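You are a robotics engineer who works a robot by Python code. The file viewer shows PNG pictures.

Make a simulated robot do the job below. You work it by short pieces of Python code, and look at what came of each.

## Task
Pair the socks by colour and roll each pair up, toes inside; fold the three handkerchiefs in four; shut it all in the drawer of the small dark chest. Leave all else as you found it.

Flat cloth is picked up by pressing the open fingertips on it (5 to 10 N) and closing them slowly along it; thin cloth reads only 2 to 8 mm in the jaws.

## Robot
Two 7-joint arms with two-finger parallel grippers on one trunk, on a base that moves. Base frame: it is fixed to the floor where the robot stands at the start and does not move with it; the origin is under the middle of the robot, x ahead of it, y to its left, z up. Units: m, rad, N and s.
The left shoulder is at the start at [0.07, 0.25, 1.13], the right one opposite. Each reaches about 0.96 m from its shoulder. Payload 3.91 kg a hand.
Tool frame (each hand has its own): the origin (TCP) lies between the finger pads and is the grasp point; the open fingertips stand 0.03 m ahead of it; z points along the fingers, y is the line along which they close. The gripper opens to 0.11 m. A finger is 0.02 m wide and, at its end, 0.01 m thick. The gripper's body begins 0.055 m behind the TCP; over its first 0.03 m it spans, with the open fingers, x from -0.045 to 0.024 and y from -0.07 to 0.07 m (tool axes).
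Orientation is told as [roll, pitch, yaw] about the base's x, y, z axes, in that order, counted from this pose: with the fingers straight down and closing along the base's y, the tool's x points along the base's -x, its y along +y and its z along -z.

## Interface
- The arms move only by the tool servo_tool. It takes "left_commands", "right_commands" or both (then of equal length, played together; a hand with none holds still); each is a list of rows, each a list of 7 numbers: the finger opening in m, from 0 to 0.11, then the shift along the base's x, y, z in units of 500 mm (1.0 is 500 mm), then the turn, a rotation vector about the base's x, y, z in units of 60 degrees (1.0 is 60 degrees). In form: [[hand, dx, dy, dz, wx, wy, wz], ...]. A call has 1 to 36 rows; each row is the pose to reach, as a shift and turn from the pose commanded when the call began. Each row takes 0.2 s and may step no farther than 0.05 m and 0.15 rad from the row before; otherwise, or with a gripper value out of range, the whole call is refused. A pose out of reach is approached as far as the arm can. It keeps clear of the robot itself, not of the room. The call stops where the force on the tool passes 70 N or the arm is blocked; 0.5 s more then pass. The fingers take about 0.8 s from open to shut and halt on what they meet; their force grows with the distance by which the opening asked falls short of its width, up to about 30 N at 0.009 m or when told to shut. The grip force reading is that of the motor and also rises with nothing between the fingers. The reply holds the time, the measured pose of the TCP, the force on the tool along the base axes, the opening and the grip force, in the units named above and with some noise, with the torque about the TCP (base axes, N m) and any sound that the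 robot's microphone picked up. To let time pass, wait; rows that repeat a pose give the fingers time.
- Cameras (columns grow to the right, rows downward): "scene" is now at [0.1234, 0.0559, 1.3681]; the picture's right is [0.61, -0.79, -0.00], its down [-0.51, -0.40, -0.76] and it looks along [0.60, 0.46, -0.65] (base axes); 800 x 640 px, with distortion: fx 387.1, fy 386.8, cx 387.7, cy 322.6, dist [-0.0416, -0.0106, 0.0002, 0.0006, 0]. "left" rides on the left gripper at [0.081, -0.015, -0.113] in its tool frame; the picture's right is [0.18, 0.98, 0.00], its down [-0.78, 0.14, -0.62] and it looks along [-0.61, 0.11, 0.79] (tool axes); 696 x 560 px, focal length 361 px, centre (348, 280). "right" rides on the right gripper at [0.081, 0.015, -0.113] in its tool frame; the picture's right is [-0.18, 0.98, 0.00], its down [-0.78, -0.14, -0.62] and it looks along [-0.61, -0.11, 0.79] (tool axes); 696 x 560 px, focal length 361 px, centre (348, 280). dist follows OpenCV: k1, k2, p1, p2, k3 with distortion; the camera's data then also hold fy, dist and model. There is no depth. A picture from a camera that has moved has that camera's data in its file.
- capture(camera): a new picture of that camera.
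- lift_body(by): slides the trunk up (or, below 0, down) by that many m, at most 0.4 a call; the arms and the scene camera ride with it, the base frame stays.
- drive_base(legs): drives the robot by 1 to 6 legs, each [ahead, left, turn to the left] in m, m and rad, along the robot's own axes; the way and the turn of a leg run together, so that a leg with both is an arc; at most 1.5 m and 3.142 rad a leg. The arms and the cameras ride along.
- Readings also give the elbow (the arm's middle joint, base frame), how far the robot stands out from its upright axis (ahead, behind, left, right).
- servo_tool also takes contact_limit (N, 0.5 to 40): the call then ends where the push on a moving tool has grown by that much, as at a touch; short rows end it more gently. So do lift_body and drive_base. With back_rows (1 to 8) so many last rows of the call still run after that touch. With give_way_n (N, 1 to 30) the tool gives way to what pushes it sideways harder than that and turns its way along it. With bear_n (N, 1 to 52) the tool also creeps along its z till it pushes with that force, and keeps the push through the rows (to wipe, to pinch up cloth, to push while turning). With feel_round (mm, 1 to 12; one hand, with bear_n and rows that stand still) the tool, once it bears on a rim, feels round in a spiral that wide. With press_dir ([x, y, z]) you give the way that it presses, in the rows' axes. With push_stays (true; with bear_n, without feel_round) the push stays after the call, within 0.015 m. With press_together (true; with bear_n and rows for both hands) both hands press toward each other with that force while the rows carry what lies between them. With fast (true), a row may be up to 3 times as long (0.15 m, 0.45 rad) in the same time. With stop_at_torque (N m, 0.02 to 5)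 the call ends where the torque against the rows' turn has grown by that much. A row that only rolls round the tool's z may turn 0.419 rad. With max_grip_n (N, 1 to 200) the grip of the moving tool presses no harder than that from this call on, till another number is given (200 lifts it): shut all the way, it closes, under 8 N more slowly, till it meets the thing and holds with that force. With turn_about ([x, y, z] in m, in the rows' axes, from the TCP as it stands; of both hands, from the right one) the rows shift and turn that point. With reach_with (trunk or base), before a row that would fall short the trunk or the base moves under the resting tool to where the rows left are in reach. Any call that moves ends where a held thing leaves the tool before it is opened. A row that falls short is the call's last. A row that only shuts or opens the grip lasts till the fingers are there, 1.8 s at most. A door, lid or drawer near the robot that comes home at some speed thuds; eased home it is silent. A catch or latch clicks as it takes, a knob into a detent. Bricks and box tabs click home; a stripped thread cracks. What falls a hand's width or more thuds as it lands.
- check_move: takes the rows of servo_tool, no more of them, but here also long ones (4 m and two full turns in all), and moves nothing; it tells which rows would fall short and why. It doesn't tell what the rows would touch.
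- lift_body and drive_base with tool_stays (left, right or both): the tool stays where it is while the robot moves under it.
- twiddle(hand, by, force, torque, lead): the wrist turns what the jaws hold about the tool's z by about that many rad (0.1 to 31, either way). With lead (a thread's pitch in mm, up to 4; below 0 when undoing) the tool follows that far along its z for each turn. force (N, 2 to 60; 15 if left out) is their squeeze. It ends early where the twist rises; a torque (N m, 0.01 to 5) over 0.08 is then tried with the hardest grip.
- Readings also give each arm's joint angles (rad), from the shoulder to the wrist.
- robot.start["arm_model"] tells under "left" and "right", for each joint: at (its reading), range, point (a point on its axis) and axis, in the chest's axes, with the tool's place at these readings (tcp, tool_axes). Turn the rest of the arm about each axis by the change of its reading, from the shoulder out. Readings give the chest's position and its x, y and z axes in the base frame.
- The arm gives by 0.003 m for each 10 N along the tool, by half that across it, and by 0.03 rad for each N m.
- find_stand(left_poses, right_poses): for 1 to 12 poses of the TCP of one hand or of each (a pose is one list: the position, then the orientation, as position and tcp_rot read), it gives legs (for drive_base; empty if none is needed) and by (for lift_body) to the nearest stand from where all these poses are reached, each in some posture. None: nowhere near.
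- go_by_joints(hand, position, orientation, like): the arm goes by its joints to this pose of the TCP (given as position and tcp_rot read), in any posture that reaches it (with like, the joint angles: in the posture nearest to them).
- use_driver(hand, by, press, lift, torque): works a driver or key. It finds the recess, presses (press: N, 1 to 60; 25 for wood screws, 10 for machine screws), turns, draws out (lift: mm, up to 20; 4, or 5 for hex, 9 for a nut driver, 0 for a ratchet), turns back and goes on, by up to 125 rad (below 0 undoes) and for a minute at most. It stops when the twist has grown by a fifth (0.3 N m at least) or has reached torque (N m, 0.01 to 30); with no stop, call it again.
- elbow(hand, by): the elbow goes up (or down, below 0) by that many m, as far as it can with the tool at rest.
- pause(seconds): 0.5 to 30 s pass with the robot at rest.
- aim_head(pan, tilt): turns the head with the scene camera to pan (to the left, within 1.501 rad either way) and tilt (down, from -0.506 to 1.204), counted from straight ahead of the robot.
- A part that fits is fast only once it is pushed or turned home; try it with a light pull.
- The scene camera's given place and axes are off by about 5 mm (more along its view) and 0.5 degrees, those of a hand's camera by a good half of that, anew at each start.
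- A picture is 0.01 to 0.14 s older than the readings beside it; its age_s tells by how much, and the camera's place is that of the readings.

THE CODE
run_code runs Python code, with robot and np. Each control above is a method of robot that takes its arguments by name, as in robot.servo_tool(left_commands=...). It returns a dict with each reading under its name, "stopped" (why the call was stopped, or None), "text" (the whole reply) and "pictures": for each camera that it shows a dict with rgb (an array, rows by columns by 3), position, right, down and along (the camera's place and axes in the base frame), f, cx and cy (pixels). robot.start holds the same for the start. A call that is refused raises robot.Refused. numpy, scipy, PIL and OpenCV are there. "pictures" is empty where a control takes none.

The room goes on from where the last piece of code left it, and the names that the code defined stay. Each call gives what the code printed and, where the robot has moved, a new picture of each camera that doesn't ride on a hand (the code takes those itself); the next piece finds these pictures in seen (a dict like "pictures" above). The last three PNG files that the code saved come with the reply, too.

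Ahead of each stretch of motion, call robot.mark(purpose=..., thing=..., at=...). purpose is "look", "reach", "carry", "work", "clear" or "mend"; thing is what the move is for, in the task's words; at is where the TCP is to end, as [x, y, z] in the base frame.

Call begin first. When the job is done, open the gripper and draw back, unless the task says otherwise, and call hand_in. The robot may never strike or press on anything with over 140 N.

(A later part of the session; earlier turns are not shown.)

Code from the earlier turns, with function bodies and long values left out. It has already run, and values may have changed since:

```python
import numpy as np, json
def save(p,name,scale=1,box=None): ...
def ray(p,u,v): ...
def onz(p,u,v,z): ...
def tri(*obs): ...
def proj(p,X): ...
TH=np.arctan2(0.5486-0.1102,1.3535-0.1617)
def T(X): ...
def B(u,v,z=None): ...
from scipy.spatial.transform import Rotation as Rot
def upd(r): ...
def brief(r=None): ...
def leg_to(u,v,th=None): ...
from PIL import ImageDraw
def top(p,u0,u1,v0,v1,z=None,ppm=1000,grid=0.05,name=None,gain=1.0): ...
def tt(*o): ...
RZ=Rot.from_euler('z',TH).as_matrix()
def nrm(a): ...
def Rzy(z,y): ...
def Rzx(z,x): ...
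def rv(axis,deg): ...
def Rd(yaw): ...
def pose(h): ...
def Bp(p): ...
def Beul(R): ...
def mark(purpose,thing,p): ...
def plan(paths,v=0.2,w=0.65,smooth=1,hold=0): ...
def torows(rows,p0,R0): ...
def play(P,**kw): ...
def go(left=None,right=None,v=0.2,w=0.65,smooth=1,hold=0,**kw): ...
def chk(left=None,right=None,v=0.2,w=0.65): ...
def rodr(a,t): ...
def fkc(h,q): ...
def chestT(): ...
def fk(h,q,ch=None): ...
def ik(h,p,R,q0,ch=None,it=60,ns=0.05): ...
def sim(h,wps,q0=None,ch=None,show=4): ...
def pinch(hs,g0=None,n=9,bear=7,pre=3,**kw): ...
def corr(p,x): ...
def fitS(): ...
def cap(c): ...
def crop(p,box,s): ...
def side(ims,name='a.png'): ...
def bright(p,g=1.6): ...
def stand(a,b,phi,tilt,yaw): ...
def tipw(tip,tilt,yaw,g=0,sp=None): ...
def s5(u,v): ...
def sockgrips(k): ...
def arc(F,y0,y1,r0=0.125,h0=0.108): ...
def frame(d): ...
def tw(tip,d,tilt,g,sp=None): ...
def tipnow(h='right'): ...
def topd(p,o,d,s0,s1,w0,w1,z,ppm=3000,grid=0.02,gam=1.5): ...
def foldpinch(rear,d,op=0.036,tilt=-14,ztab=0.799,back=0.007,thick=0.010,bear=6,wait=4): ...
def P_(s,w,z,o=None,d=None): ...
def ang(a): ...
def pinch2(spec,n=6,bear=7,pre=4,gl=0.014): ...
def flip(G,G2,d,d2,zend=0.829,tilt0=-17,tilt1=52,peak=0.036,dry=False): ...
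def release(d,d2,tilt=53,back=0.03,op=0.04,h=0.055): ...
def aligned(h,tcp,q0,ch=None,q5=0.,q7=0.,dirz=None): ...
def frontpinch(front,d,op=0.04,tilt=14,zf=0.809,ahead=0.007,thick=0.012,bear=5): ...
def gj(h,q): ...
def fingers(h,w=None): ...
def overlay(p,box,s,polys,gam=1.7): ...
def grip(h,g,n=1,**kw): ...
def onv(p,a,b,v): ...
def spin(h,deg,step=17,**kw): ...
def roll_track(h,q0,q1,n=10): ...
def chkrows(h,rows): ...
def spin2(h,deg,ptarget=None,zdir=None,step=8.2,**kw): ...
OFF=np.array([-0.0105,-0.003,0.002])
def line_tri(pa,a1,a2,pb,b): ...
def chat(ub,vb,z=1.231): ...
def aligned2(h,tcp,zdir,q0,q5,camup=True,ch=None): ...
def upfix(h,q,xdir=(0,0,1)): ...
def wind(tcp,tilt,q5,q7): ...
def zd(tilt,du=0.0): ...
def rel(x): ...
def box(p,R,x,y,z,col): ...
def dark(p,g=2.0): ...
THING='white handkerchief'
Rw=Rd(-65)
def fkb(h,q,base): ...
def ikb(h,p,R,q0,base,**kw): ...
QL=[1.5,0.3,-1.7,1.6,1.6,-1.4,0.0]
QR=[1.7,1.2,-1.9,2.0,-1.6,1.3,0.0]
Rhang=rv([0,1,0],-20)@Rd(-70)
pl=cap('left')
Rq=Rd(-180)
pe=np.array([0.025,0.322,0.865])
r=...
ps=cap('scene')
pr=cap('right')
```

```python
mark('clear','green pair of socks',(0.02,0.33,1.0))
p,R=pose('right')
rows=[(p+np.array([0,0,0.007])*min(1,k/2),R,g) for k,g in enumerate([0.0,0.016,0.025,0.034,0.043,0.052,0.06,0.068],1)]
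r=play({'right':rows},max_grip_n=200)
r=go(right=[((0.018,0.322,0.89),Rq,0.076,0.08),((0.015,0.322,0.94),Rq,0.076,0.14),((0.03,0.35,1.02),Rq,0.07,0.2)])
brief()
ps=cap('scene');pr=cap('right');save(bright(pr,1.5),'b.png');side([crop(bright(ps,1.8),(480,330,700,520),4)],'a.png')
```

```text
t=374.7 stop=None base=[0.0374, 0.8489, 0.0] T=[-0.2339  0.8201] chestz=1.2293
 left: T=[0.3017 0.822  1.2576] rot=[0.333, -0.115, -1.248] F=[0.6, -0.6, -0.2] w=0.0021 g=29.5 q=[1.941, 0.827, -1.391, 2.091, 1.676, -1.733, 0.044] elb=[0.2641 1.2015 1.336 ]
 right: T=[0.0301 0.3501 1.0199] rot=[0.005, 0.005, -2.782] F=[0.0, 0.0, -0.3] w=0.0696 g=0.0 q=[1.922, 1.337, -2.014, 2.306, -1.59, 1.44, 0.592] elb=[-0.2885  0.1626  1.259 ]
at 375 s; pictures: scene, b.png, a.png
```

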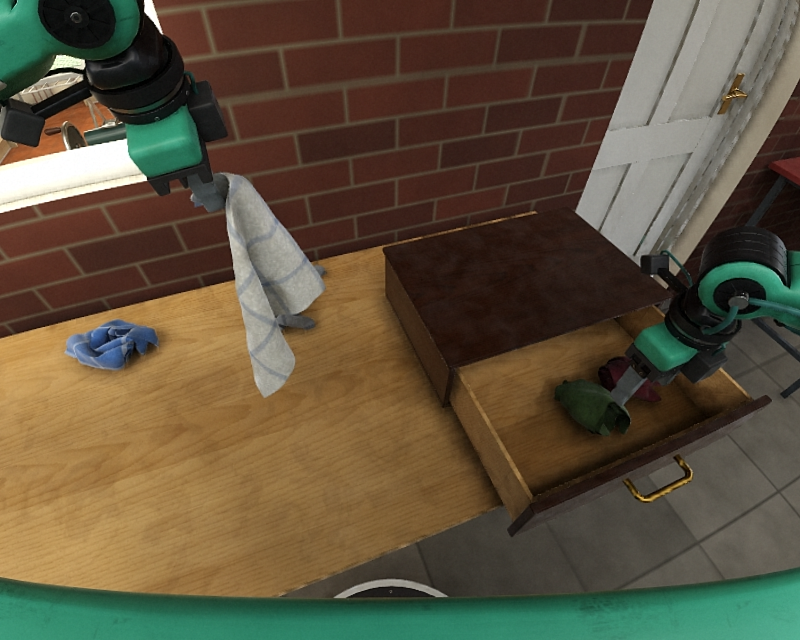

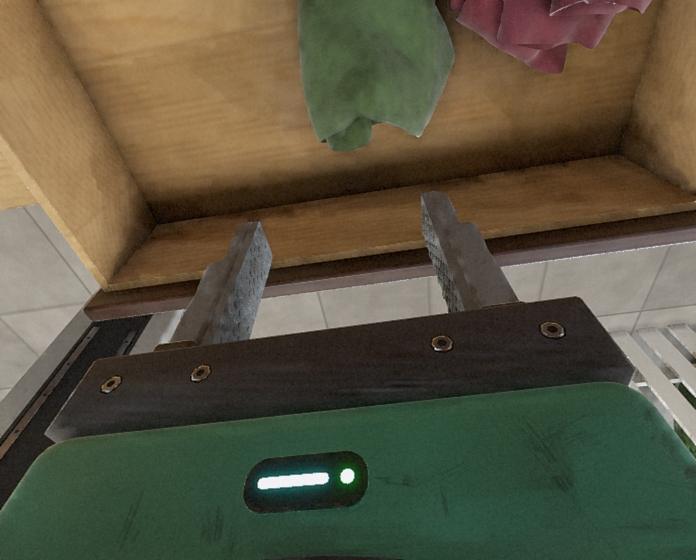

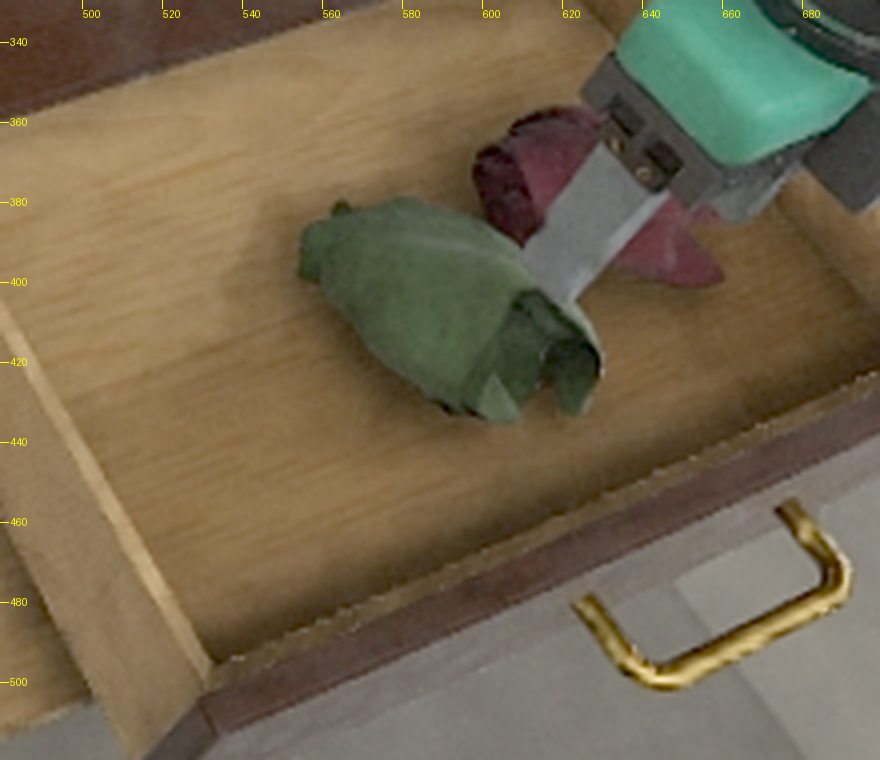

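```python
top(bright(pr,1.5),-0.05,0.2,0.12,0.55,z=0.85,ppm=2000,grid=0.05,name='c.png')
pl=cap('left')
side([crop(bright(ps,1.2),(190,165,350,405),4),crop(pl,(120,0,400,330),2.9)],'a.png')
```

```text
at 375 s; pictures: c.png, a.png
```

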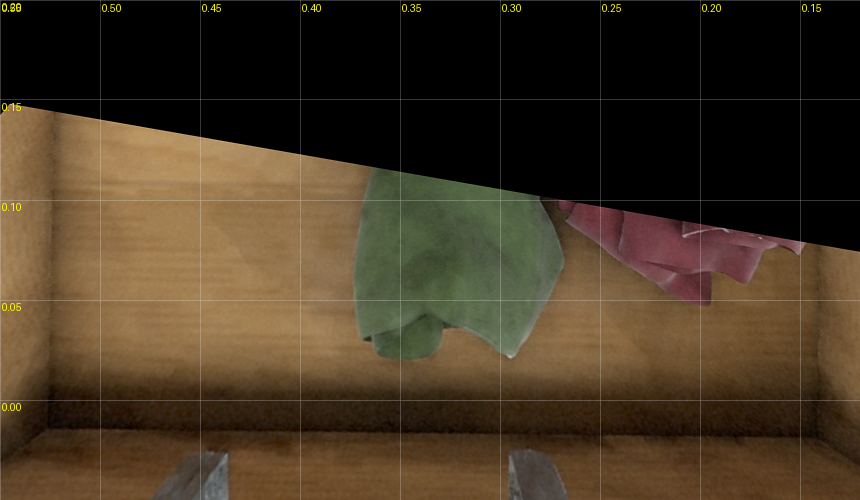

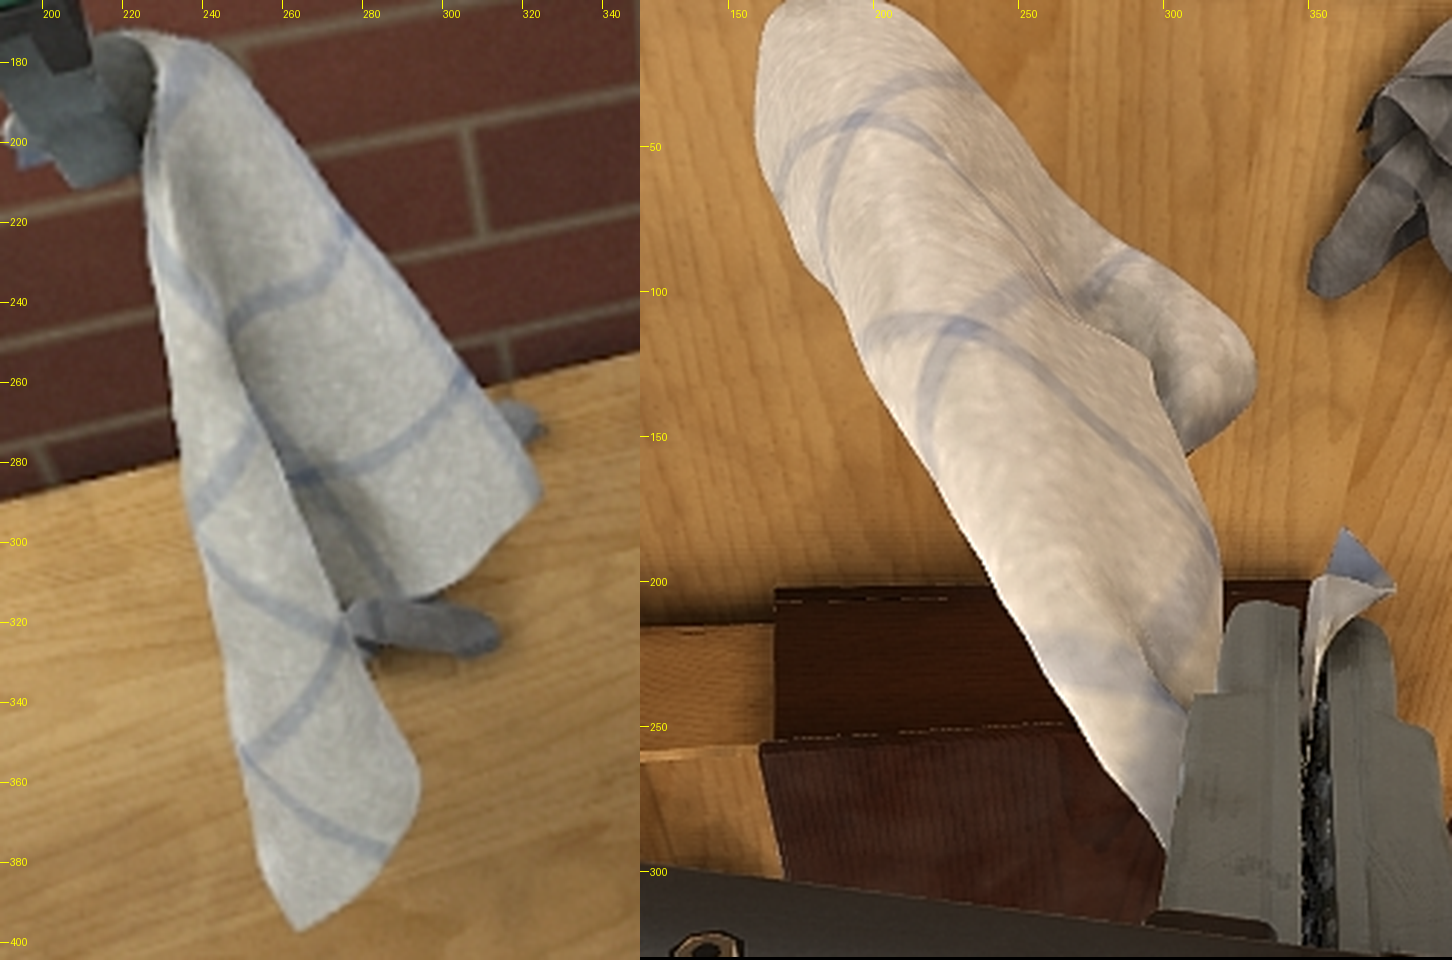

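```python
A0=tipnow('left');print(np.round(A0,3))
def rayT(p,x,y):
    o,dd=ray(p,x,y);return T(o),nrm(RZ.T@dd)
o,dd=rayT(ps,325,289)
for t in np.arange(0.48,0.68,0.03): x=o+t*dd;print(round(t,2),np.round(x,3),round(np.linalg.norm(x-A0),3))
def Rh_(az,pitch,roll=0):
    """tool pointing to azimuth az (deg from +u), pitched down; camera up"""
    z=np.array([np.cos(np.radians(az))*np.cos(np.radians(pitch)),np.sin(np.radians(az))*np.cos(np.radians(pitch)),-np.sin(np.radians(pitch))])
    return rv(z,roll)@Rzx(z,(0,0,1))
sim('right',[((0.12,0.45,1.08),rv([1,0,0],25)@Rd(-150)),((0.27,0.58,1.07),Rh_(65,25)),((0.33,0.70,1.02),Rh_(65,25))])
```

```text
[0.311 0.818 1.229]
0.48 [0.243 0.725 1.124] 0.157
0.51 [0.265 0.722 1.103] 0.166
0.54 [0.287 0.719 1.083] 0.179
0.57 [0.308 0.716 1.062] 0.196
0.6 [0.33  0.713 1.042] 0.216
0.63 [0.352 0.71  1.021] 0.238
0.66 [0.374 0.707 1.001] 0.262
   [0.12 0.45 1.08] q [ 1.76  1.09 -1.73  2.09 -1.13  1.28  0.06] err 0.000 0.00 elb [-0.19  0.16  1.26]
   [0.27 0.58 1.07] q [ 1.27  0.83 -1.4   1.91 -1.07  0.62 -0.81] err 0.000 0.00 elb [-0.1   0.2   1.15]
   [0.33 0.7  1.02] q [ 1.28  0.51 -1.53  1.74 -1.28  0.45 -0.62] err 0.000 0.00 elb [0.01 0.27 1.13]
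at 375 s; pictures: none, as the robot has not moved
```

```python
THING='white handkerchief'
sim('right',[((0.14,0.45,1.08),rv([1,0,0],25)@Rd(-140)),((0.345,0.61,1.06),Rh_(90,22)),((0.35,0.70,1.02),Rh_(100,22))])
mark('reach',THING,(0.35,0.70,1.02))
r=go(right=[((0.14,0.44,1.08),rv([1,0,0],25)@Rd(-140),0.06),((0.345,0.61,1.06),Rh_(90,22),0.05)],v=0.22,w=0.7,hold=1)
brief()
ps=cap('scene');pr=cap('right');save(pr,'b.png');side([crop(bright(ps,1.2),(190,165,400,405),4)],'a.png')
```

```text
[0.14 0.45 1.08] q [ 1.73  1.05 -1.7   2.04 -1.13  1.29 -0.12] err 0.000 0.00 elb [-0.17  0.17  1.26]
   [0.345 0.61  1.06 ] q [ 1.24  0.49 -1.3   1.37 -0.76  1.15 -1.32] err 0.000 0.00 elb [0.01 0.28 1.12]
   [0.35 0.7  1.02] q [ 1.21  0.28 -1.34  1.23 -0.78  1.22 -1.41] err 0.000 0.00 elb [0.06 0.35 1.1 ]
t=378.7 stop=None base=[0.0374, 0.8489, 0.002] T=[-0.2339  0.8201] chestz=1.231
 left: T=[0.302  0.8237 1.2571] rot=[0.333, -0.115, -1.248] F=[0.5, -0.5, -0.3] w=0.0021 g=29.9 q=[1.941, 0.829, -1.391, 2.096, 1.674, -1.731, 0.047] elb=[0.2633 1.203  1.337 ]
 right: T=[0.3452 0.6097 1.0593] rot=[-0.012, 1.187, -1.236] F=[-0.2, -0.3, 0.9] w=0.0504 g=0.1 q=[1.299, 0.517, -1.391, 1.396, -0.675, 1.1, -1.361] elb=[0.0065 0.2726 1.1381]
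at 379 s; pictures: scene, b.png, a.png
```

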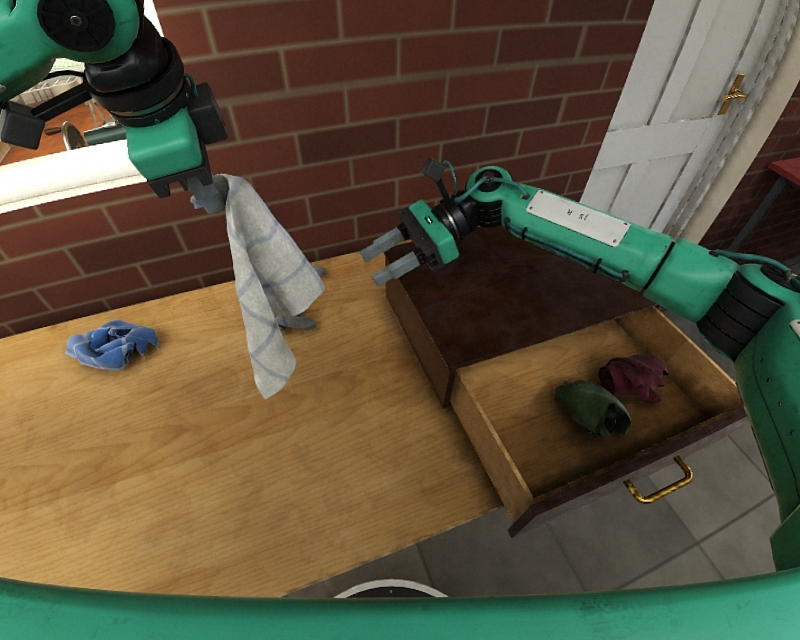

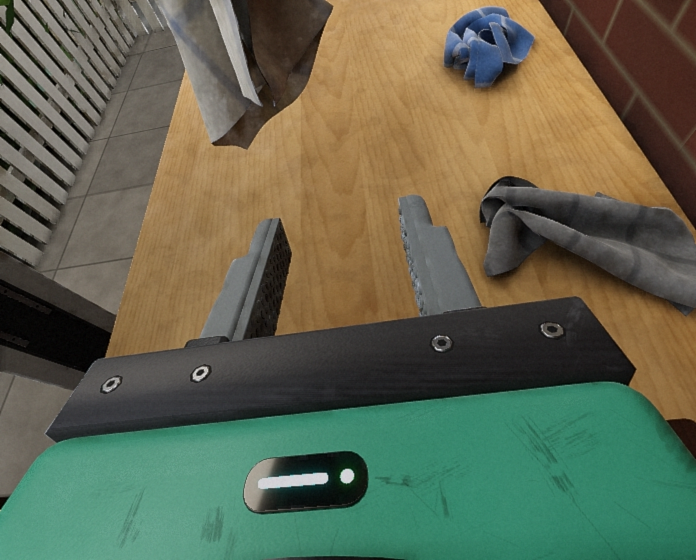

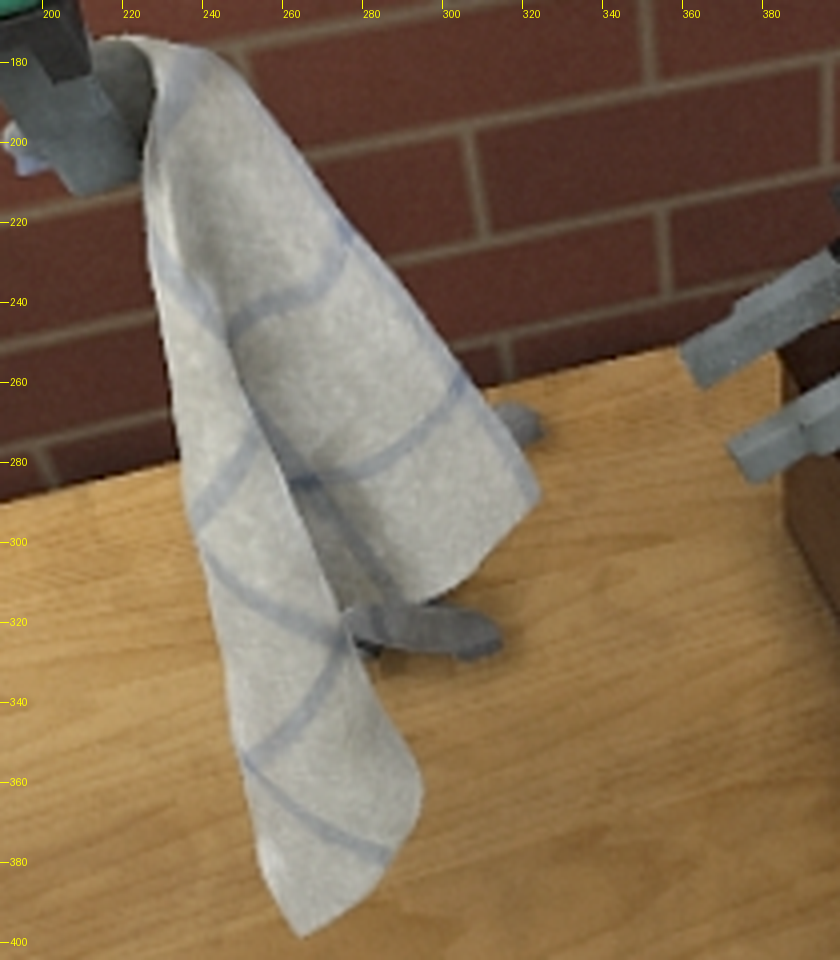

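```python
def epi(pa,pts,pb,box,s,t0=0.4,t1=0.85,g=1.4,name=None):
    I=crop(bright(pb,g),box,s);dr=ImageDraw.Draw(I)
    for k,(x,y) in enumerate(pts):
        o,dd=ray(pa,x,y);dd=nrm(dd);ts=np.arange(t0,t1,0.02);Q=(proj(pb,[o+t*dd for t in ts])+0.5-box[:2])*s
        col=['red','cyan','yellow','lime','magenta','orange'][k%6]
        dr.line([tuple(q) for q in Q],fill=col)
        for t,q in zip(ts[::2],Q[::2]): dr.text(tuple(q),f'{t:.2f}',fill=col)
    if name: I.save(name)
    return I
epi(ps,[(324.5,288),(305,309),(305,259),(265,398)],pr,(130,0,430,200),4,name='a.png')
```

```text
at 379 s; pictures: a.png
```

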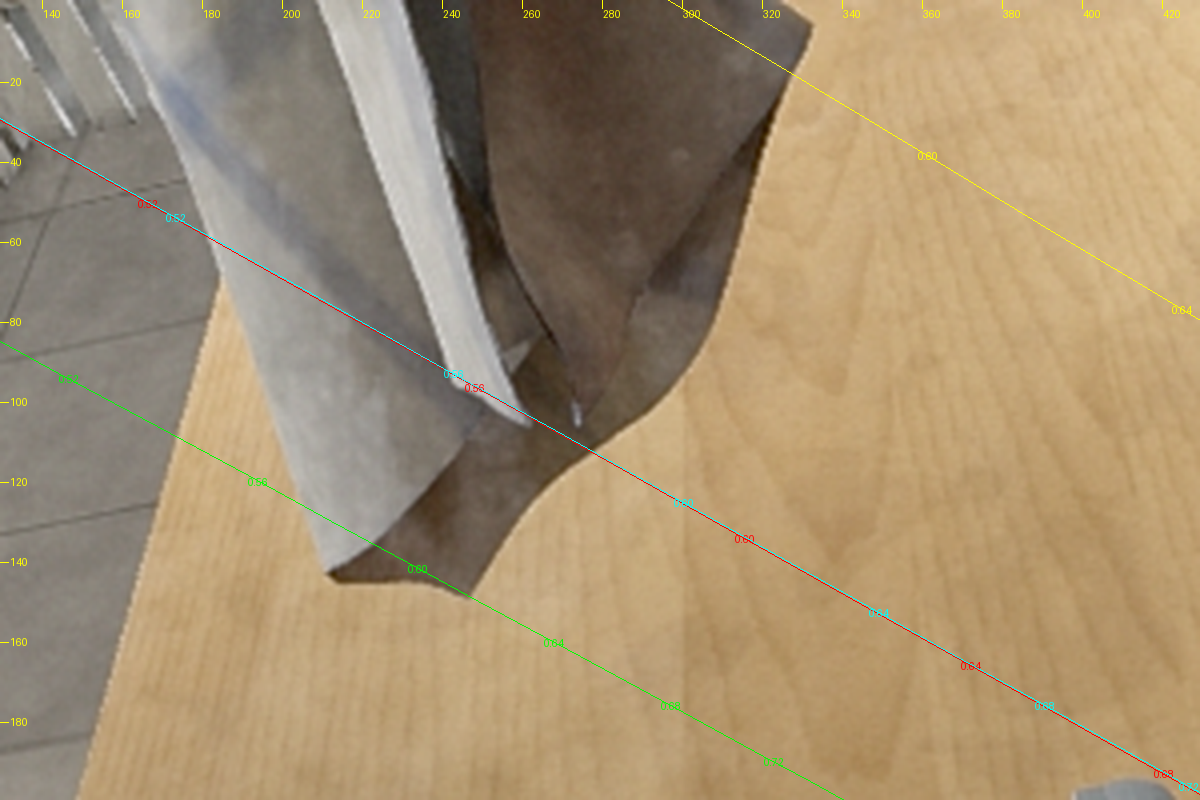

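```python
Bc,e=tt((ps,324.5,288),(pr,262,106));print('B',np.round(Bc,4),e,np.linalg.norm(Bc-A0))
Cc,e=tt((ps,265,398),(pr,246,149));print('C',np.round(Cc,4),e,np.linalg.norm(Cc-A0))
for x,y in((315,297),(309,304),(305,309),(298,314),(290,315)):
    for xr,yr in((252,100),(243,95),(274,104)):
        X,e=tt((ps,x,y),(pr,xr,yr));print((x,y),(xr,yr),np.round(X,3),e[0],end=' | ')
    print()
X,e=tt((ps,313,271),(pr,243,30));print('AB',np.round(X,3),e)
X,e=tt((ps,308,263),(pr,233,0));print('AB',np.round(X,3),e)
print(np.round(T(pr['position']),3))
```

```text
B [0.3102 0.7166 1.0647] [0.0004, 0.0004] 0.1936783205474607
C [0.2398 0.8439 0.9445] [0.0004, 0.0004] 0.29488746771041807
(315, 297) (252, 100) [0.302 0.733 1.06 ] 0.001 | (315, 297) (243, 95) [0.298 0.733 1.063] 0.001 | (315, 297) (274, 104) [0.311 0.733 1.053] 0.001 | 
(309, 304) (252, 100) [0.298 0.744 1.053] 0.0008 | (309, 304) (243, 95) [0.294 0.744 1.057] 0.0008 | (309, 304) (274, 104) [0.308 0.744 1.045] 0.0013 | 
(305, 309) (252, 100) [0.296 0.751 1.048] 0.0005 | (305, 309) (243, 95) [0.291 0.752 1.052] 0.0005 | (305, 309) (274, 104) [0.306 0.752 1.04 ] 0.0017 | 
(298, 314) (252, 100) [0.293 0.762 1.043] 0.0018 | (298, 314) (243, 95) [0.289 0.762 1.048] 0.0018 | (298, 314) (274, 104) [0.304 0.763 1.035] 0.0005 | 
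(290, 315) (252, 100) [0.293 0.771 1.041] 0.0055 | (290, 315) (243, 95) [0.289 0.771 1.046] 0.0055 | (290, 315) (274, 104) [0.304 0.773 1.032] 0.0032 | 
AB [0.313 0.727 1.097] [0.0012, 0.0012]
AB [0.314 0.731 1.11 ] [0.0032, 0.0032]
[0.363 0.536 1.176]
at 379 s; pictures: none, as the robot has not moved
```

```python
bc=nrm([-0.019,0.035,-0.013]);ab=nrm([0.003,0.011,0.033])
Rg=Rh_(108,20,0);nn=nrm(np.cross(ab,bc));Rg=Rzy(Rg[:,2],-nn*np.sign(-nn@Rg[:,1]))
tip=Bc+0.022*bc+0.011*ab;pg=tip-0.03*Rg[:,2];print(np.round(pg,3),np.round(Rg,2))
sim('right',[(pg-0.04*Rg[:,2],Rg),(pg,Rg)])
r=go(right=[(pg-0.04*Rg[:,2],Rg,0.036)],v=0.12,hold=1)
pr0=pr;ps=cap('scene');pr=cap('right');save(bright(pr,1.3),'b.png');side([crop(bright(ps,1.2),(250,200,420,340),5)],'a.png')
print(np.round(proj(pr,B(*Bc))))
```

```text
[0.31  0.712 1.079] [[ 0.06  0.96 -0.29]
 [ 0.37  0.25  0.89]
 [ 0.93 -0.16 -0.34]]
   [0.321 0.676 1.092] q [ 1.35  0.35 -1.41  1.3  -0.59  1.33 -1.28] err 0.000 0.00 elb [0.06 0.32 1.15]
   [0.31  0.712 1.079] q [ 1.33  0.32 -1.42  1.36 -0.62  1.25 -1.26] err 0.000 0.00 elb [0.06 0.33 1.14]
[[354. 229.]]
at 381 s; pictures: scene, b.png, a.png
```

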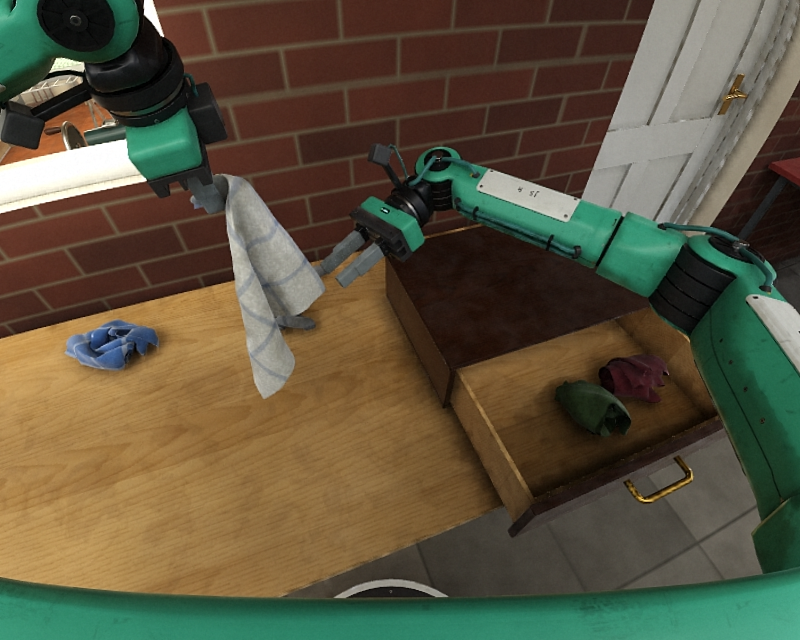

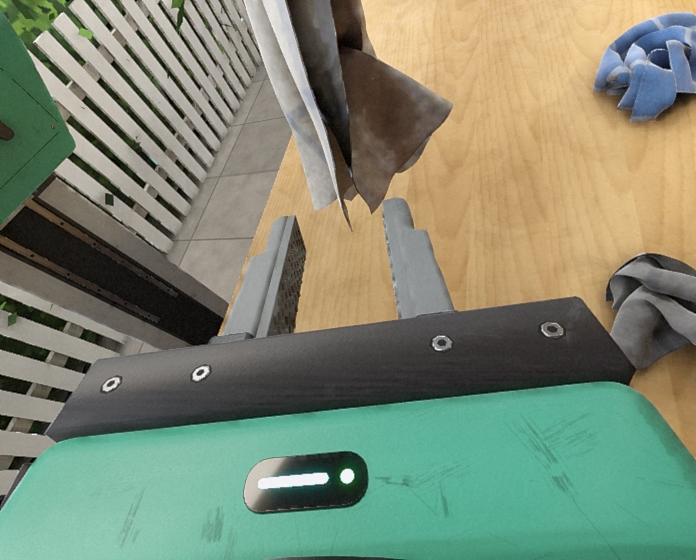

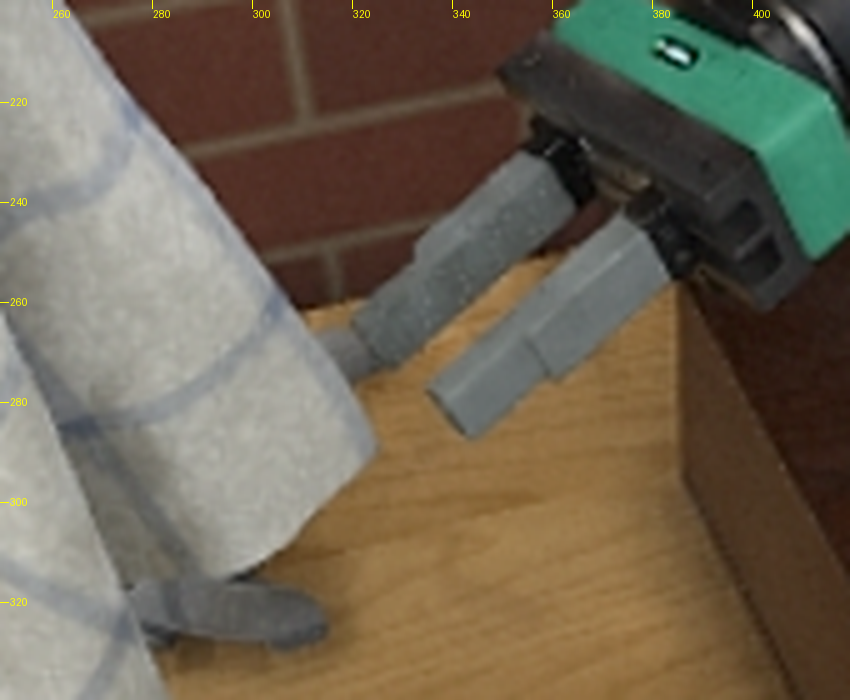

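```python
pg2=pg+0.002*Rg[:,2]-0.001*Rg[:,0]
P=plan({'right':[(pg2,Rg,0.026)]},v=0.08);l=P['right'][-1]
P['right']+=[(l[0],l[1],0.014)]+[(l[0],l[1],0.0)]*3
r=play(P)
brief()
ps=cap('scene');pr=cap('right');save(bright(pr,1.3),'b.png');side([crop(bright(ps,1.2),(250,200,420,340),5)],'a.png')
```

```text
t=392.5 stop=None base=[0.0374, 0.8489, 0.0] T=[-0.2339  0.8201] chestz=1.2309
 left: T=[0.3021 0.824  1.257 ] rot=[0.333, -0.115, -1.248] F=[0.1, -0.5, -0.3] w=0.0021 g=30.1 q=[1.941, 0.829, -1.391, 2.096, 1.674, -1.731, 0.047] elb=[0.2633 1.203  1.337 ]
 right: T=[0.3094 0.7124 1.0768] rot=[-0.415, 1.187, -1.346] F=[-0.2, -0.2, 0.4] w=0.0024 g=6.0 q=[1.339, 0.328, -1.436, 1.372, -0.606, 1.239, -1.271] elb=[0.0587 0.3277 1.145 ]
at 393 s; pictures: scene, b.png, a.png
```

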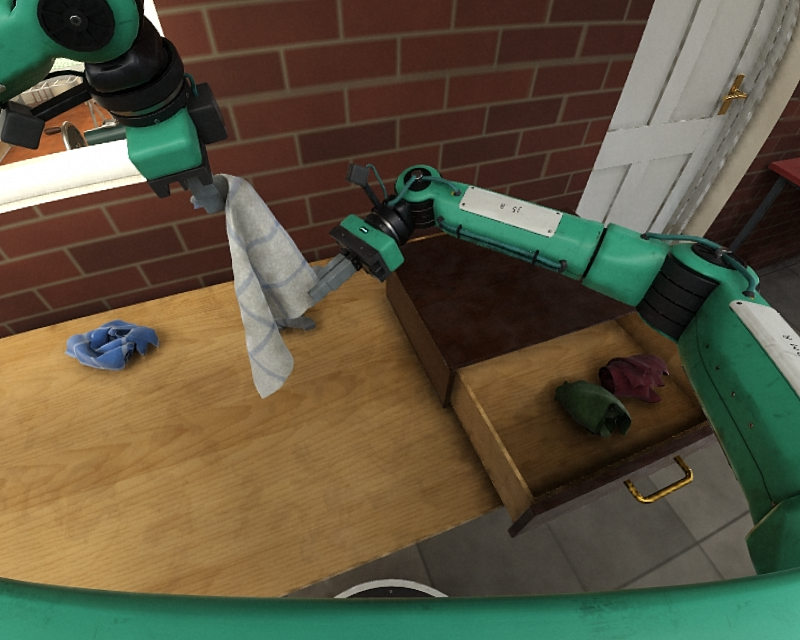

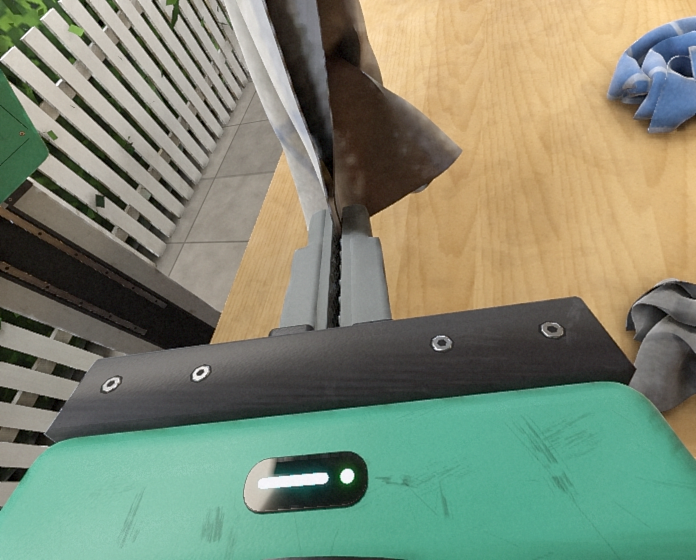

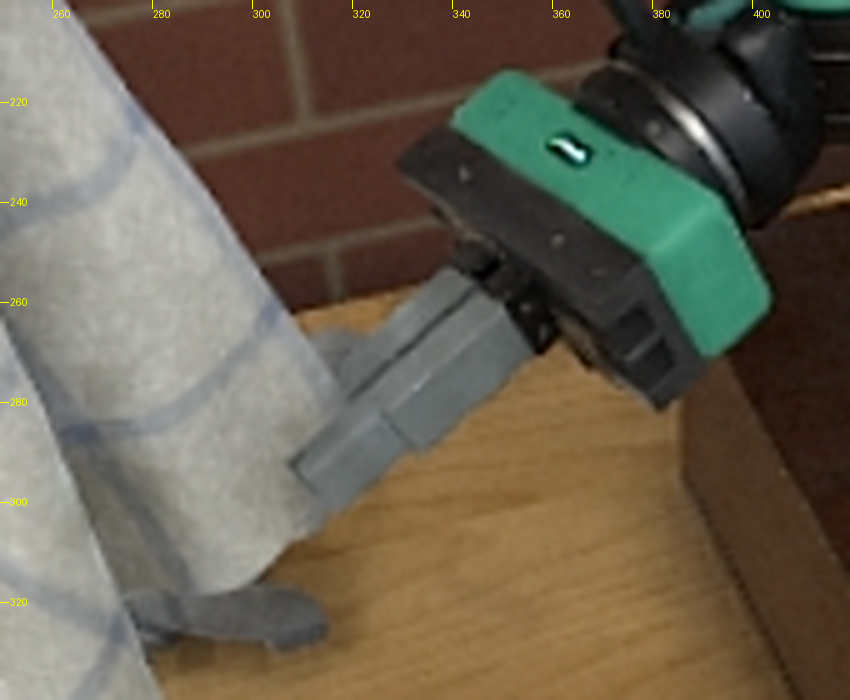

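```python
OFF=np.array(OFF,float)
def dirv(a): return np.array([np.cos(np.radians(a)),np.sin(np.radians(a)),0.])
UP=np.array([0,0,1.])
def two(c,al,half,lean=0.,out=0.,camL=1,camR=1,e=None,g=0.0,sp=None):
    """fingertip centre c (right-hand coords), line right->left at azimuth al; lean>0: wrists lean along e; out: wrists lean apart; cam=+1 camera toward the left hand's side"""
    a=dirv(al);e=dirv(al-90) if e is None else e;W={}
    for h,s,cam in(('left',1,camL),('right',-1,camR)):
        R=Rzx(-UP,a*cam);R=rv(np.cross(UP,e),lean)@rv(np.cross(UP,a*s),out)@R
        tip=np.array(c,float)+s*half*a-(OFF if h=='left' else 0)
        W[h]=(tip-0.03*R[:,2],R,g)+((sp,) if sp else ())
    return W
def go2(ws,**kw): return go(left=[w['left'] for w in ws],right=[w['right'] for w in ws],**kw)
def sim2(ws):
    for h in('left','right'): print(h);sim(h,[w[h] for w in ws])
al=40;e1=dirv(al-90);Pb=np.array([0.20,0.93,0.798])
ws=[two(Pb-0.02*e1+0.25*UP,al,0.10),two(Pb+0.13*e1+0.10*UP,al,0.10),two(Pb+0.02*e1+0.005*UP,al,0.10,lean=-35)]
sim2(ws)
c2=Pb+0.06*e1
for h in('left','right'):
    q0=QL if h=='left' else QR[:6]+[2.0]
    for w in (two(c2,130,0.045,out=13,camR=-1),two((0.16,0.45,0.96),90,0.045,out=13,camR=-1),two((0.04,0.45,0.84),90,0.045,out=13,camR=-1)):
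        q,e,a,P=ik(h,w[h][0],w[h][1],q0);print(h,np.round(q,2),round(e,3),round(a,2),np.round(P[3],2))
```

```text
left
   [0.274 1.013 1.076] q [ 1.68  1.37 -1.58  2.29  1.65 -1.63 -1.18] err 0.000 0.00 elb [0.15 1.36 1.24]
   [0.371 0.898 0.926] q [ 1.41  0.96 -1.68  1.89  1.41 -1.38 -1.14] err 0.000 0.00 elb [0.26 1.24 1.19]
   [0.289 0.995 0.826] q [ 0.91  1.41 -1.68  2.18  0.51 -0.52 -0.8 ] err 0.000 0.00 elb [0.12 1.37 1.18]
right
   [0.111 0.881 1.078] q [ 2.18 -0.24 -1.84  1.88 -1.06  1.05  0.85] err 0.000 0.00 elb [0.09 0.56 1.44]
   [0.207 0.766 0.928] q [ 1.77 -0.04 -2.07  1.78 -1.45  1.04  0.68] err 0.000 0.00 elb [0.13 0.45 1.3 ]
   [0.125 0.864 0.828] q [ 1.28 -0.37 -2.08  1.65 -2.13  1.78  1.16] err 0.026 0.05 elb [0.13 0.59 1.11]
left [ 1.04  1.14 -1.73  2.29  0.78 -1.1   0.81] 0.0 0.0 [0.19 1.31 1.14]
left [ 1.5   0.06 -1.64  1.67  1.4  -1.29  0.42] 0.0 0.0 [0.3 0.9 1.2]
left [ 1.24 -0.07 -1.76  1.73  1.07 -1.29  0.66] 0.0 0.0 [0.25 0.85 1.1 ]
right [ 1.25 -0.14 -1.77  1.26 -1.62  1.26  1.92] 0.0 0.0 [0.12 0.5  1.1 ]
right [ 1.57  1.02 -1.72  1.95 -1.43  1.31  2.11] 0.0 0.0 [-0.16  0.17  1.23]
right [ 1.25  1.24 -1.75  2.16 -1.74  1.11  2.14] 0.0 0.0 [-0.25  0.16  1.18]
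at 393 s; pictures: none, as the robot has not moved
```

```python
for al,Pb in((50,(0.19,0.87)),(60,(0.19,0.85)),(45,(0.2,0.83)),(70,(0.2,0.84))):
    Pb=np.r_[Pb,0.798];e1=dirv(al-90);print('al',al,Pb)
    for w in(two(Pb-0.02*e1+0.25*UP,al,0.10),two(Pb+0.02*e1+0.005*UP,al,0.10,lean=-30)):
        for h in('left','right'):
            q,e,a,P=ik(h,w[h][0],w[h][1],QL if h=='left' else QR);print('  ',h,np.round(q,2),round(e,3),round(a,2),np.round(P[3],2))
    w=two(Pb+0.06*e1,al+90,0.045,out=13,camR=-1)
    for h in('left','right'):
        q,e,a,P=ik(h,w[h][0],w[h][1],QL if h=='left' else QR[:6]+[2.0]);print('  2',h,np.round(q,2),round(e,3),round(a,2),np.round(P[3],2))
```

```text
al 50 [0.19  0.87  0.798]
   left [ 1.72  1.24 -1.62  2.34  1.67 -1.6  -0.82] 0.0 0.0 [0.19 1.33 1.25]
   right [ 1.85  0.   -1.67  2.03 -1.36  1.37  0.76] 0.0 0.0 [0.11 0.44 1.34]
   left [ 1.05  1.26 -1.81  2.26  0.42 -0.83 -0.46] 0.0 0.0 [0.16 1.34 1.16]
   right [ 1.35 -0.2  -2.1   1.88 -2.23  1.64  1.03] 0.0 0.0 [0.13 0.52 1.14]
  2 left [ 1.06  0.95 -1.74  2.27  0.74 -1.23  1.14] 0.0 0.0 [0.23 1.25 1.11]
  2 right [ 1.28 -0.06 -1.78  1.29 -1.58  1.28  1.7 ] 0.0 0.0 [0.12 0.47 1.11]
al 60 [0.19  0.85  0.798]
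   left [ 1.73  1.21 -1.63  2.38  1.68 -1.59 -0.57] 0.0 0.0 [0.19 1.32 1.26]
   right [ 1.85  0.09 -1.68  2.05 -1.36  1.37  0.52] 0.0 0.0 [0.1  0.41 1.34]
   left [ 1.04  1.19 -1.83  2.3   0.32 -1.   -0.2 ] 0.0 0.0 [0.18 1.32 1.14]
   right [ 1.37 -0.09 -2.11  1.95 -2.34  1.56  0.85] 0.0 0.0 [0.13 0.48 1.14]
  2 left [ 1.08  0.87 -1.75  2.25  0.74 -1.3   1.35] 0.0 0.0 [0.24 1.22 1.1 ]
  2 right [ 1.28 -0.09 -1.78  1.23 -1.56  1.32  1.48] 0.0 0.0 [0.12 0.48 1.11]
al 45 [0.2   0.83  0.798]
   left [ 1.73  1.1  -1.64  2.26  1.67 -1.58 -0.85] 0.0 0.0 [0.22 1.29 1.26]
   right [ 1.85  0.09 -1.68  2.07 -1.37  1.37  0.8 ] 0.0 0.0 [0.1  0.41 1.34]
   left [ 1.1   1.14 -1.8   2.19  0.5  -0.85 -0.54] 0.0 0.0 [0.2  1.3  1.14]
   right [ 1.38 -0.13 -2.11  1.91 -2.21  1.63  1.08] 0.0 0.0 [0.13 0.49 1.14]
  2 left [ 1.1   0.84 -1.74  2.2   0.79 -1.24  1.07] 0.0 0.0 [0.25 1.21 1.1 ]
  2 right [ 1.29  0.05 -1.78  1.36 -1.58  1.26  1.74] 0.0 0.0 [0.11 0.43 1.12]
al 70 [0.2   0.84  0.798]
   left [ 1.74  1.19 -1.63  2.39  1.68 -1.59 -0.37] 0.0 0.0 [0.2  1.31 1.26]
   right [ 1.84  0.14 -1.69  2.01 -1.37  1.38  0.26] 0.0 0.0 [0.1  0.39 1.33]
   left [ 1.04  1.14 -1.85  2.32  0.29 -1.15 -0.  ] 0.0 0.0 [0.19 1.31 1.13]
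   right [ 1.37  0.   -2.09  1.95 -2.43  1.47  0.62] 0.0 0.0 [0.12 0.44 1.14]
  2 left [ 1.09  0.83 -1.74  2.21  0.75 -1.35  1.53] 0.0 0.0 [0.25 1.21 1.1 ]
  2 right [ 1.28 -0.16 -1.78  1.1  -1.54  1.37  1.26] 0.0 0.0 [0.13 0.51 1.11]
at 393 s; pictures: none, as the robot has not moved
```

```python
al=50;e1=dirv(al-90);Pb=np.array([0.19,0.85,0.798])
w1=two(Pb-0.02*e1+0.275*UP,al,0.097)
def mid(h,w,k,dp=0):
    p,R=pose(h);t0=p+0.03*R[:,2];t1=w[h][0]+0.03*w[h][1][:,2]
    Rm=Rot.from_rotvec(k*Rot.from_matrix(w[h][1]@R.T).as_rotvec()).as_matrix()@R
    return t0+(t1-t0)*k+dp,Rm
def arc2(w,n=4,dist=None):
    """waypoints to w that keep the fingertips' distance"""
    d0=np.linalg.norm(tipnow('left')+OFF-tipnow('right'));d1=np.linalg.norm(w['left'][0]+0.03*w['left'][1][:,2]+OFF-w['right'][0]-0.03*w['right'][1][:,2]);out=[]
    for k in np.linspace(0,1,n+1)[1:]:
        (tl,Rl),(tr,Rr_)=mid('left',w,k),mid('right',w,k);m=(tl+OFF+tr)/2;dv=nrm(tl+OFF-tr)*(d0+(d1-d0)*k)/2
        out.append({'left':(m+dv-OFF-0.03*Rl[:,2],Rl,w['left'][2]),'right':(m-dv-0.03*Rr_[:,2],Rr_,w['right'][2])})
    return out
ws=arc2(w1);sim2(ws)
mark('work',THING,w1['right'][0])
r=go2(ws,v=0.15,w=0.6,hold=1)
brief()
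ps=cap('scene');pr=cap('right');pl=cap('left');save(pr,'b.png');save(pl,'a.png')
```

```text
left
   [0.291 0.861 1.228] q [ 1.92  0.95 -1.43  2.16  1.74 -1.69 -0.18] err 0.000 0.00 elb [0.25 1.24 1.32]
   [0.282 0.896 1.189] q [ 1.88  1.05 -1.48  2.21  1.76 -1.67 -0.4 ] err 0.000 0.00 elb [0.23 1.27 1.3 ]
   [0.268 0.922 1.143] q [ 1.82  1.13 -1.54  2.27  1.75 -1.64 -0.59] err 0.000 0.00 elb [0.21 1.3  1.28]
   [0.248 0.94  1.101] q [ 1.76  1.17 -1.59  2.32  1.73 -1.63 -0.76] err 0.000 0.00 elb [0.2  1.31 1.26]
right
   [0.256 0.72  1.076] q [ 1.52  0.43 -1.6   1.7  -0.82  0.98 -0.84] err 0.000 0.00 elb [0.04 0.29 1.21]
   [0.201 0.734 1.085] q [ 1.78  0.41 -1.78  1.94 -1.06  0.86 -0.28] err 0.000 0.00 elb [0.04 0.3  1.3 ]
   [0.152 0.757 1.097] q [ 2.    0.25 -1.84  2.06 -1.18  0.94  0.25] err 0.000 0.00 elb [0.05 0.36 1.39]
   [0.112 0.789 1.103] q [ 2.13  0.02 -1.82  2.04 -1.14  1.14  0.63] err 0.000 0.00 elb [0.07 0.45 1.44]
t=396.6 stop=None base=[0.0374, 0.8489, 0.002] T=[-0.2339  0.8201] chestz=1.2314
 left: T=[0.2476 0.9391 1.1011] rot=[0.005, -0.005, -1.913] F=[0.4, -0.7, -0.2] w=0.0021 g=29.7 q=[1.677, 1.162, -1.487, 2.328, 1.723, -1.667, -0.737] elb=[0.2074 1.3056 1.2519]
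 right: T=[0.1124 0.7896 1.1039] rot=[0.002, -0.005, -1.918] F=[0.1, 0.0, -0.4] w=0.0024 g=5.9 q=[2.311, -0.031, -1.941, 2.053, -0.974, 0.972, 0.525] elb=[0.0375 0.487  1.496 ]
at 397 s; pictures: scene, b.png, a.png
```

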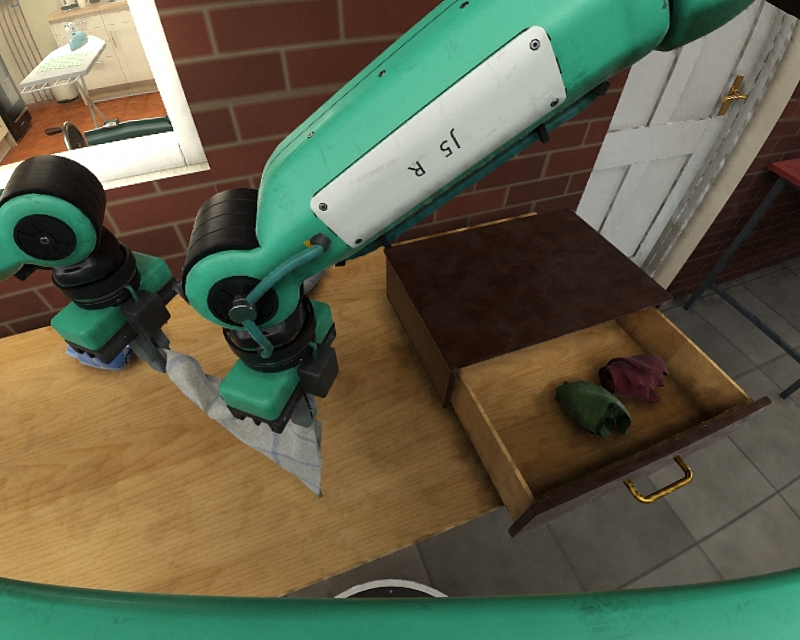

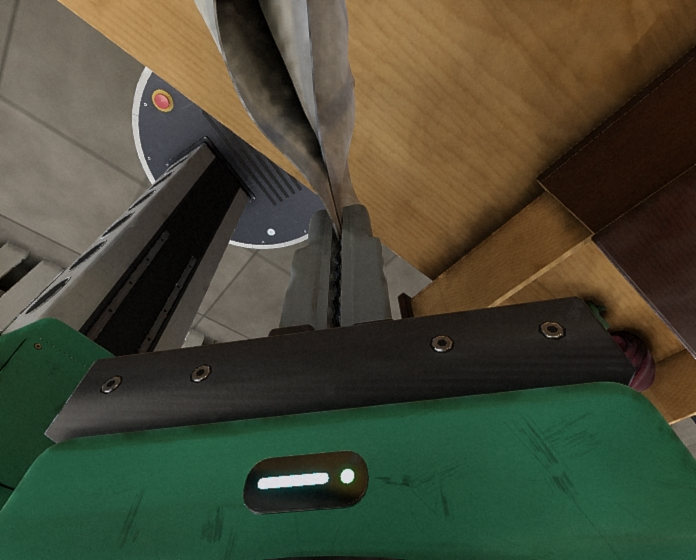

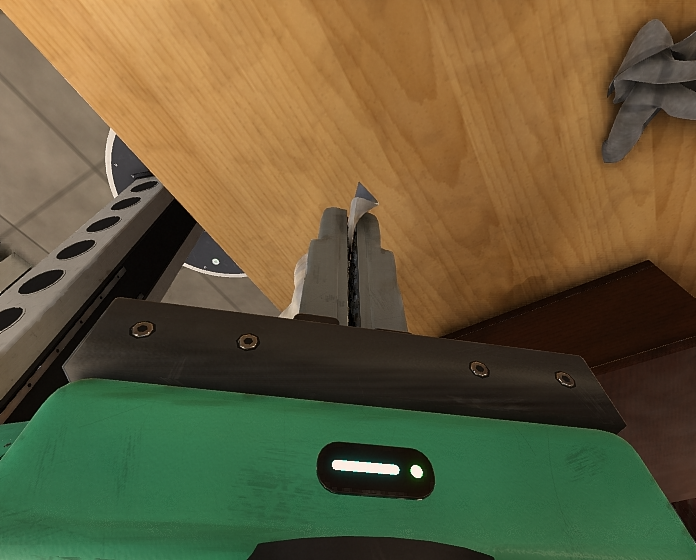

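```python
side([crop(bright(ps,1.2),(120,310,340,510),5)],'a.png');side([crop(bright(pr,1.3),(180,0,400,240),4)],'b.png')
print(np.round(T(ps['position']),3))
```

```text
[-0.104  0.775  1.453]
at 397 s; pictures: a.png, b.png
```

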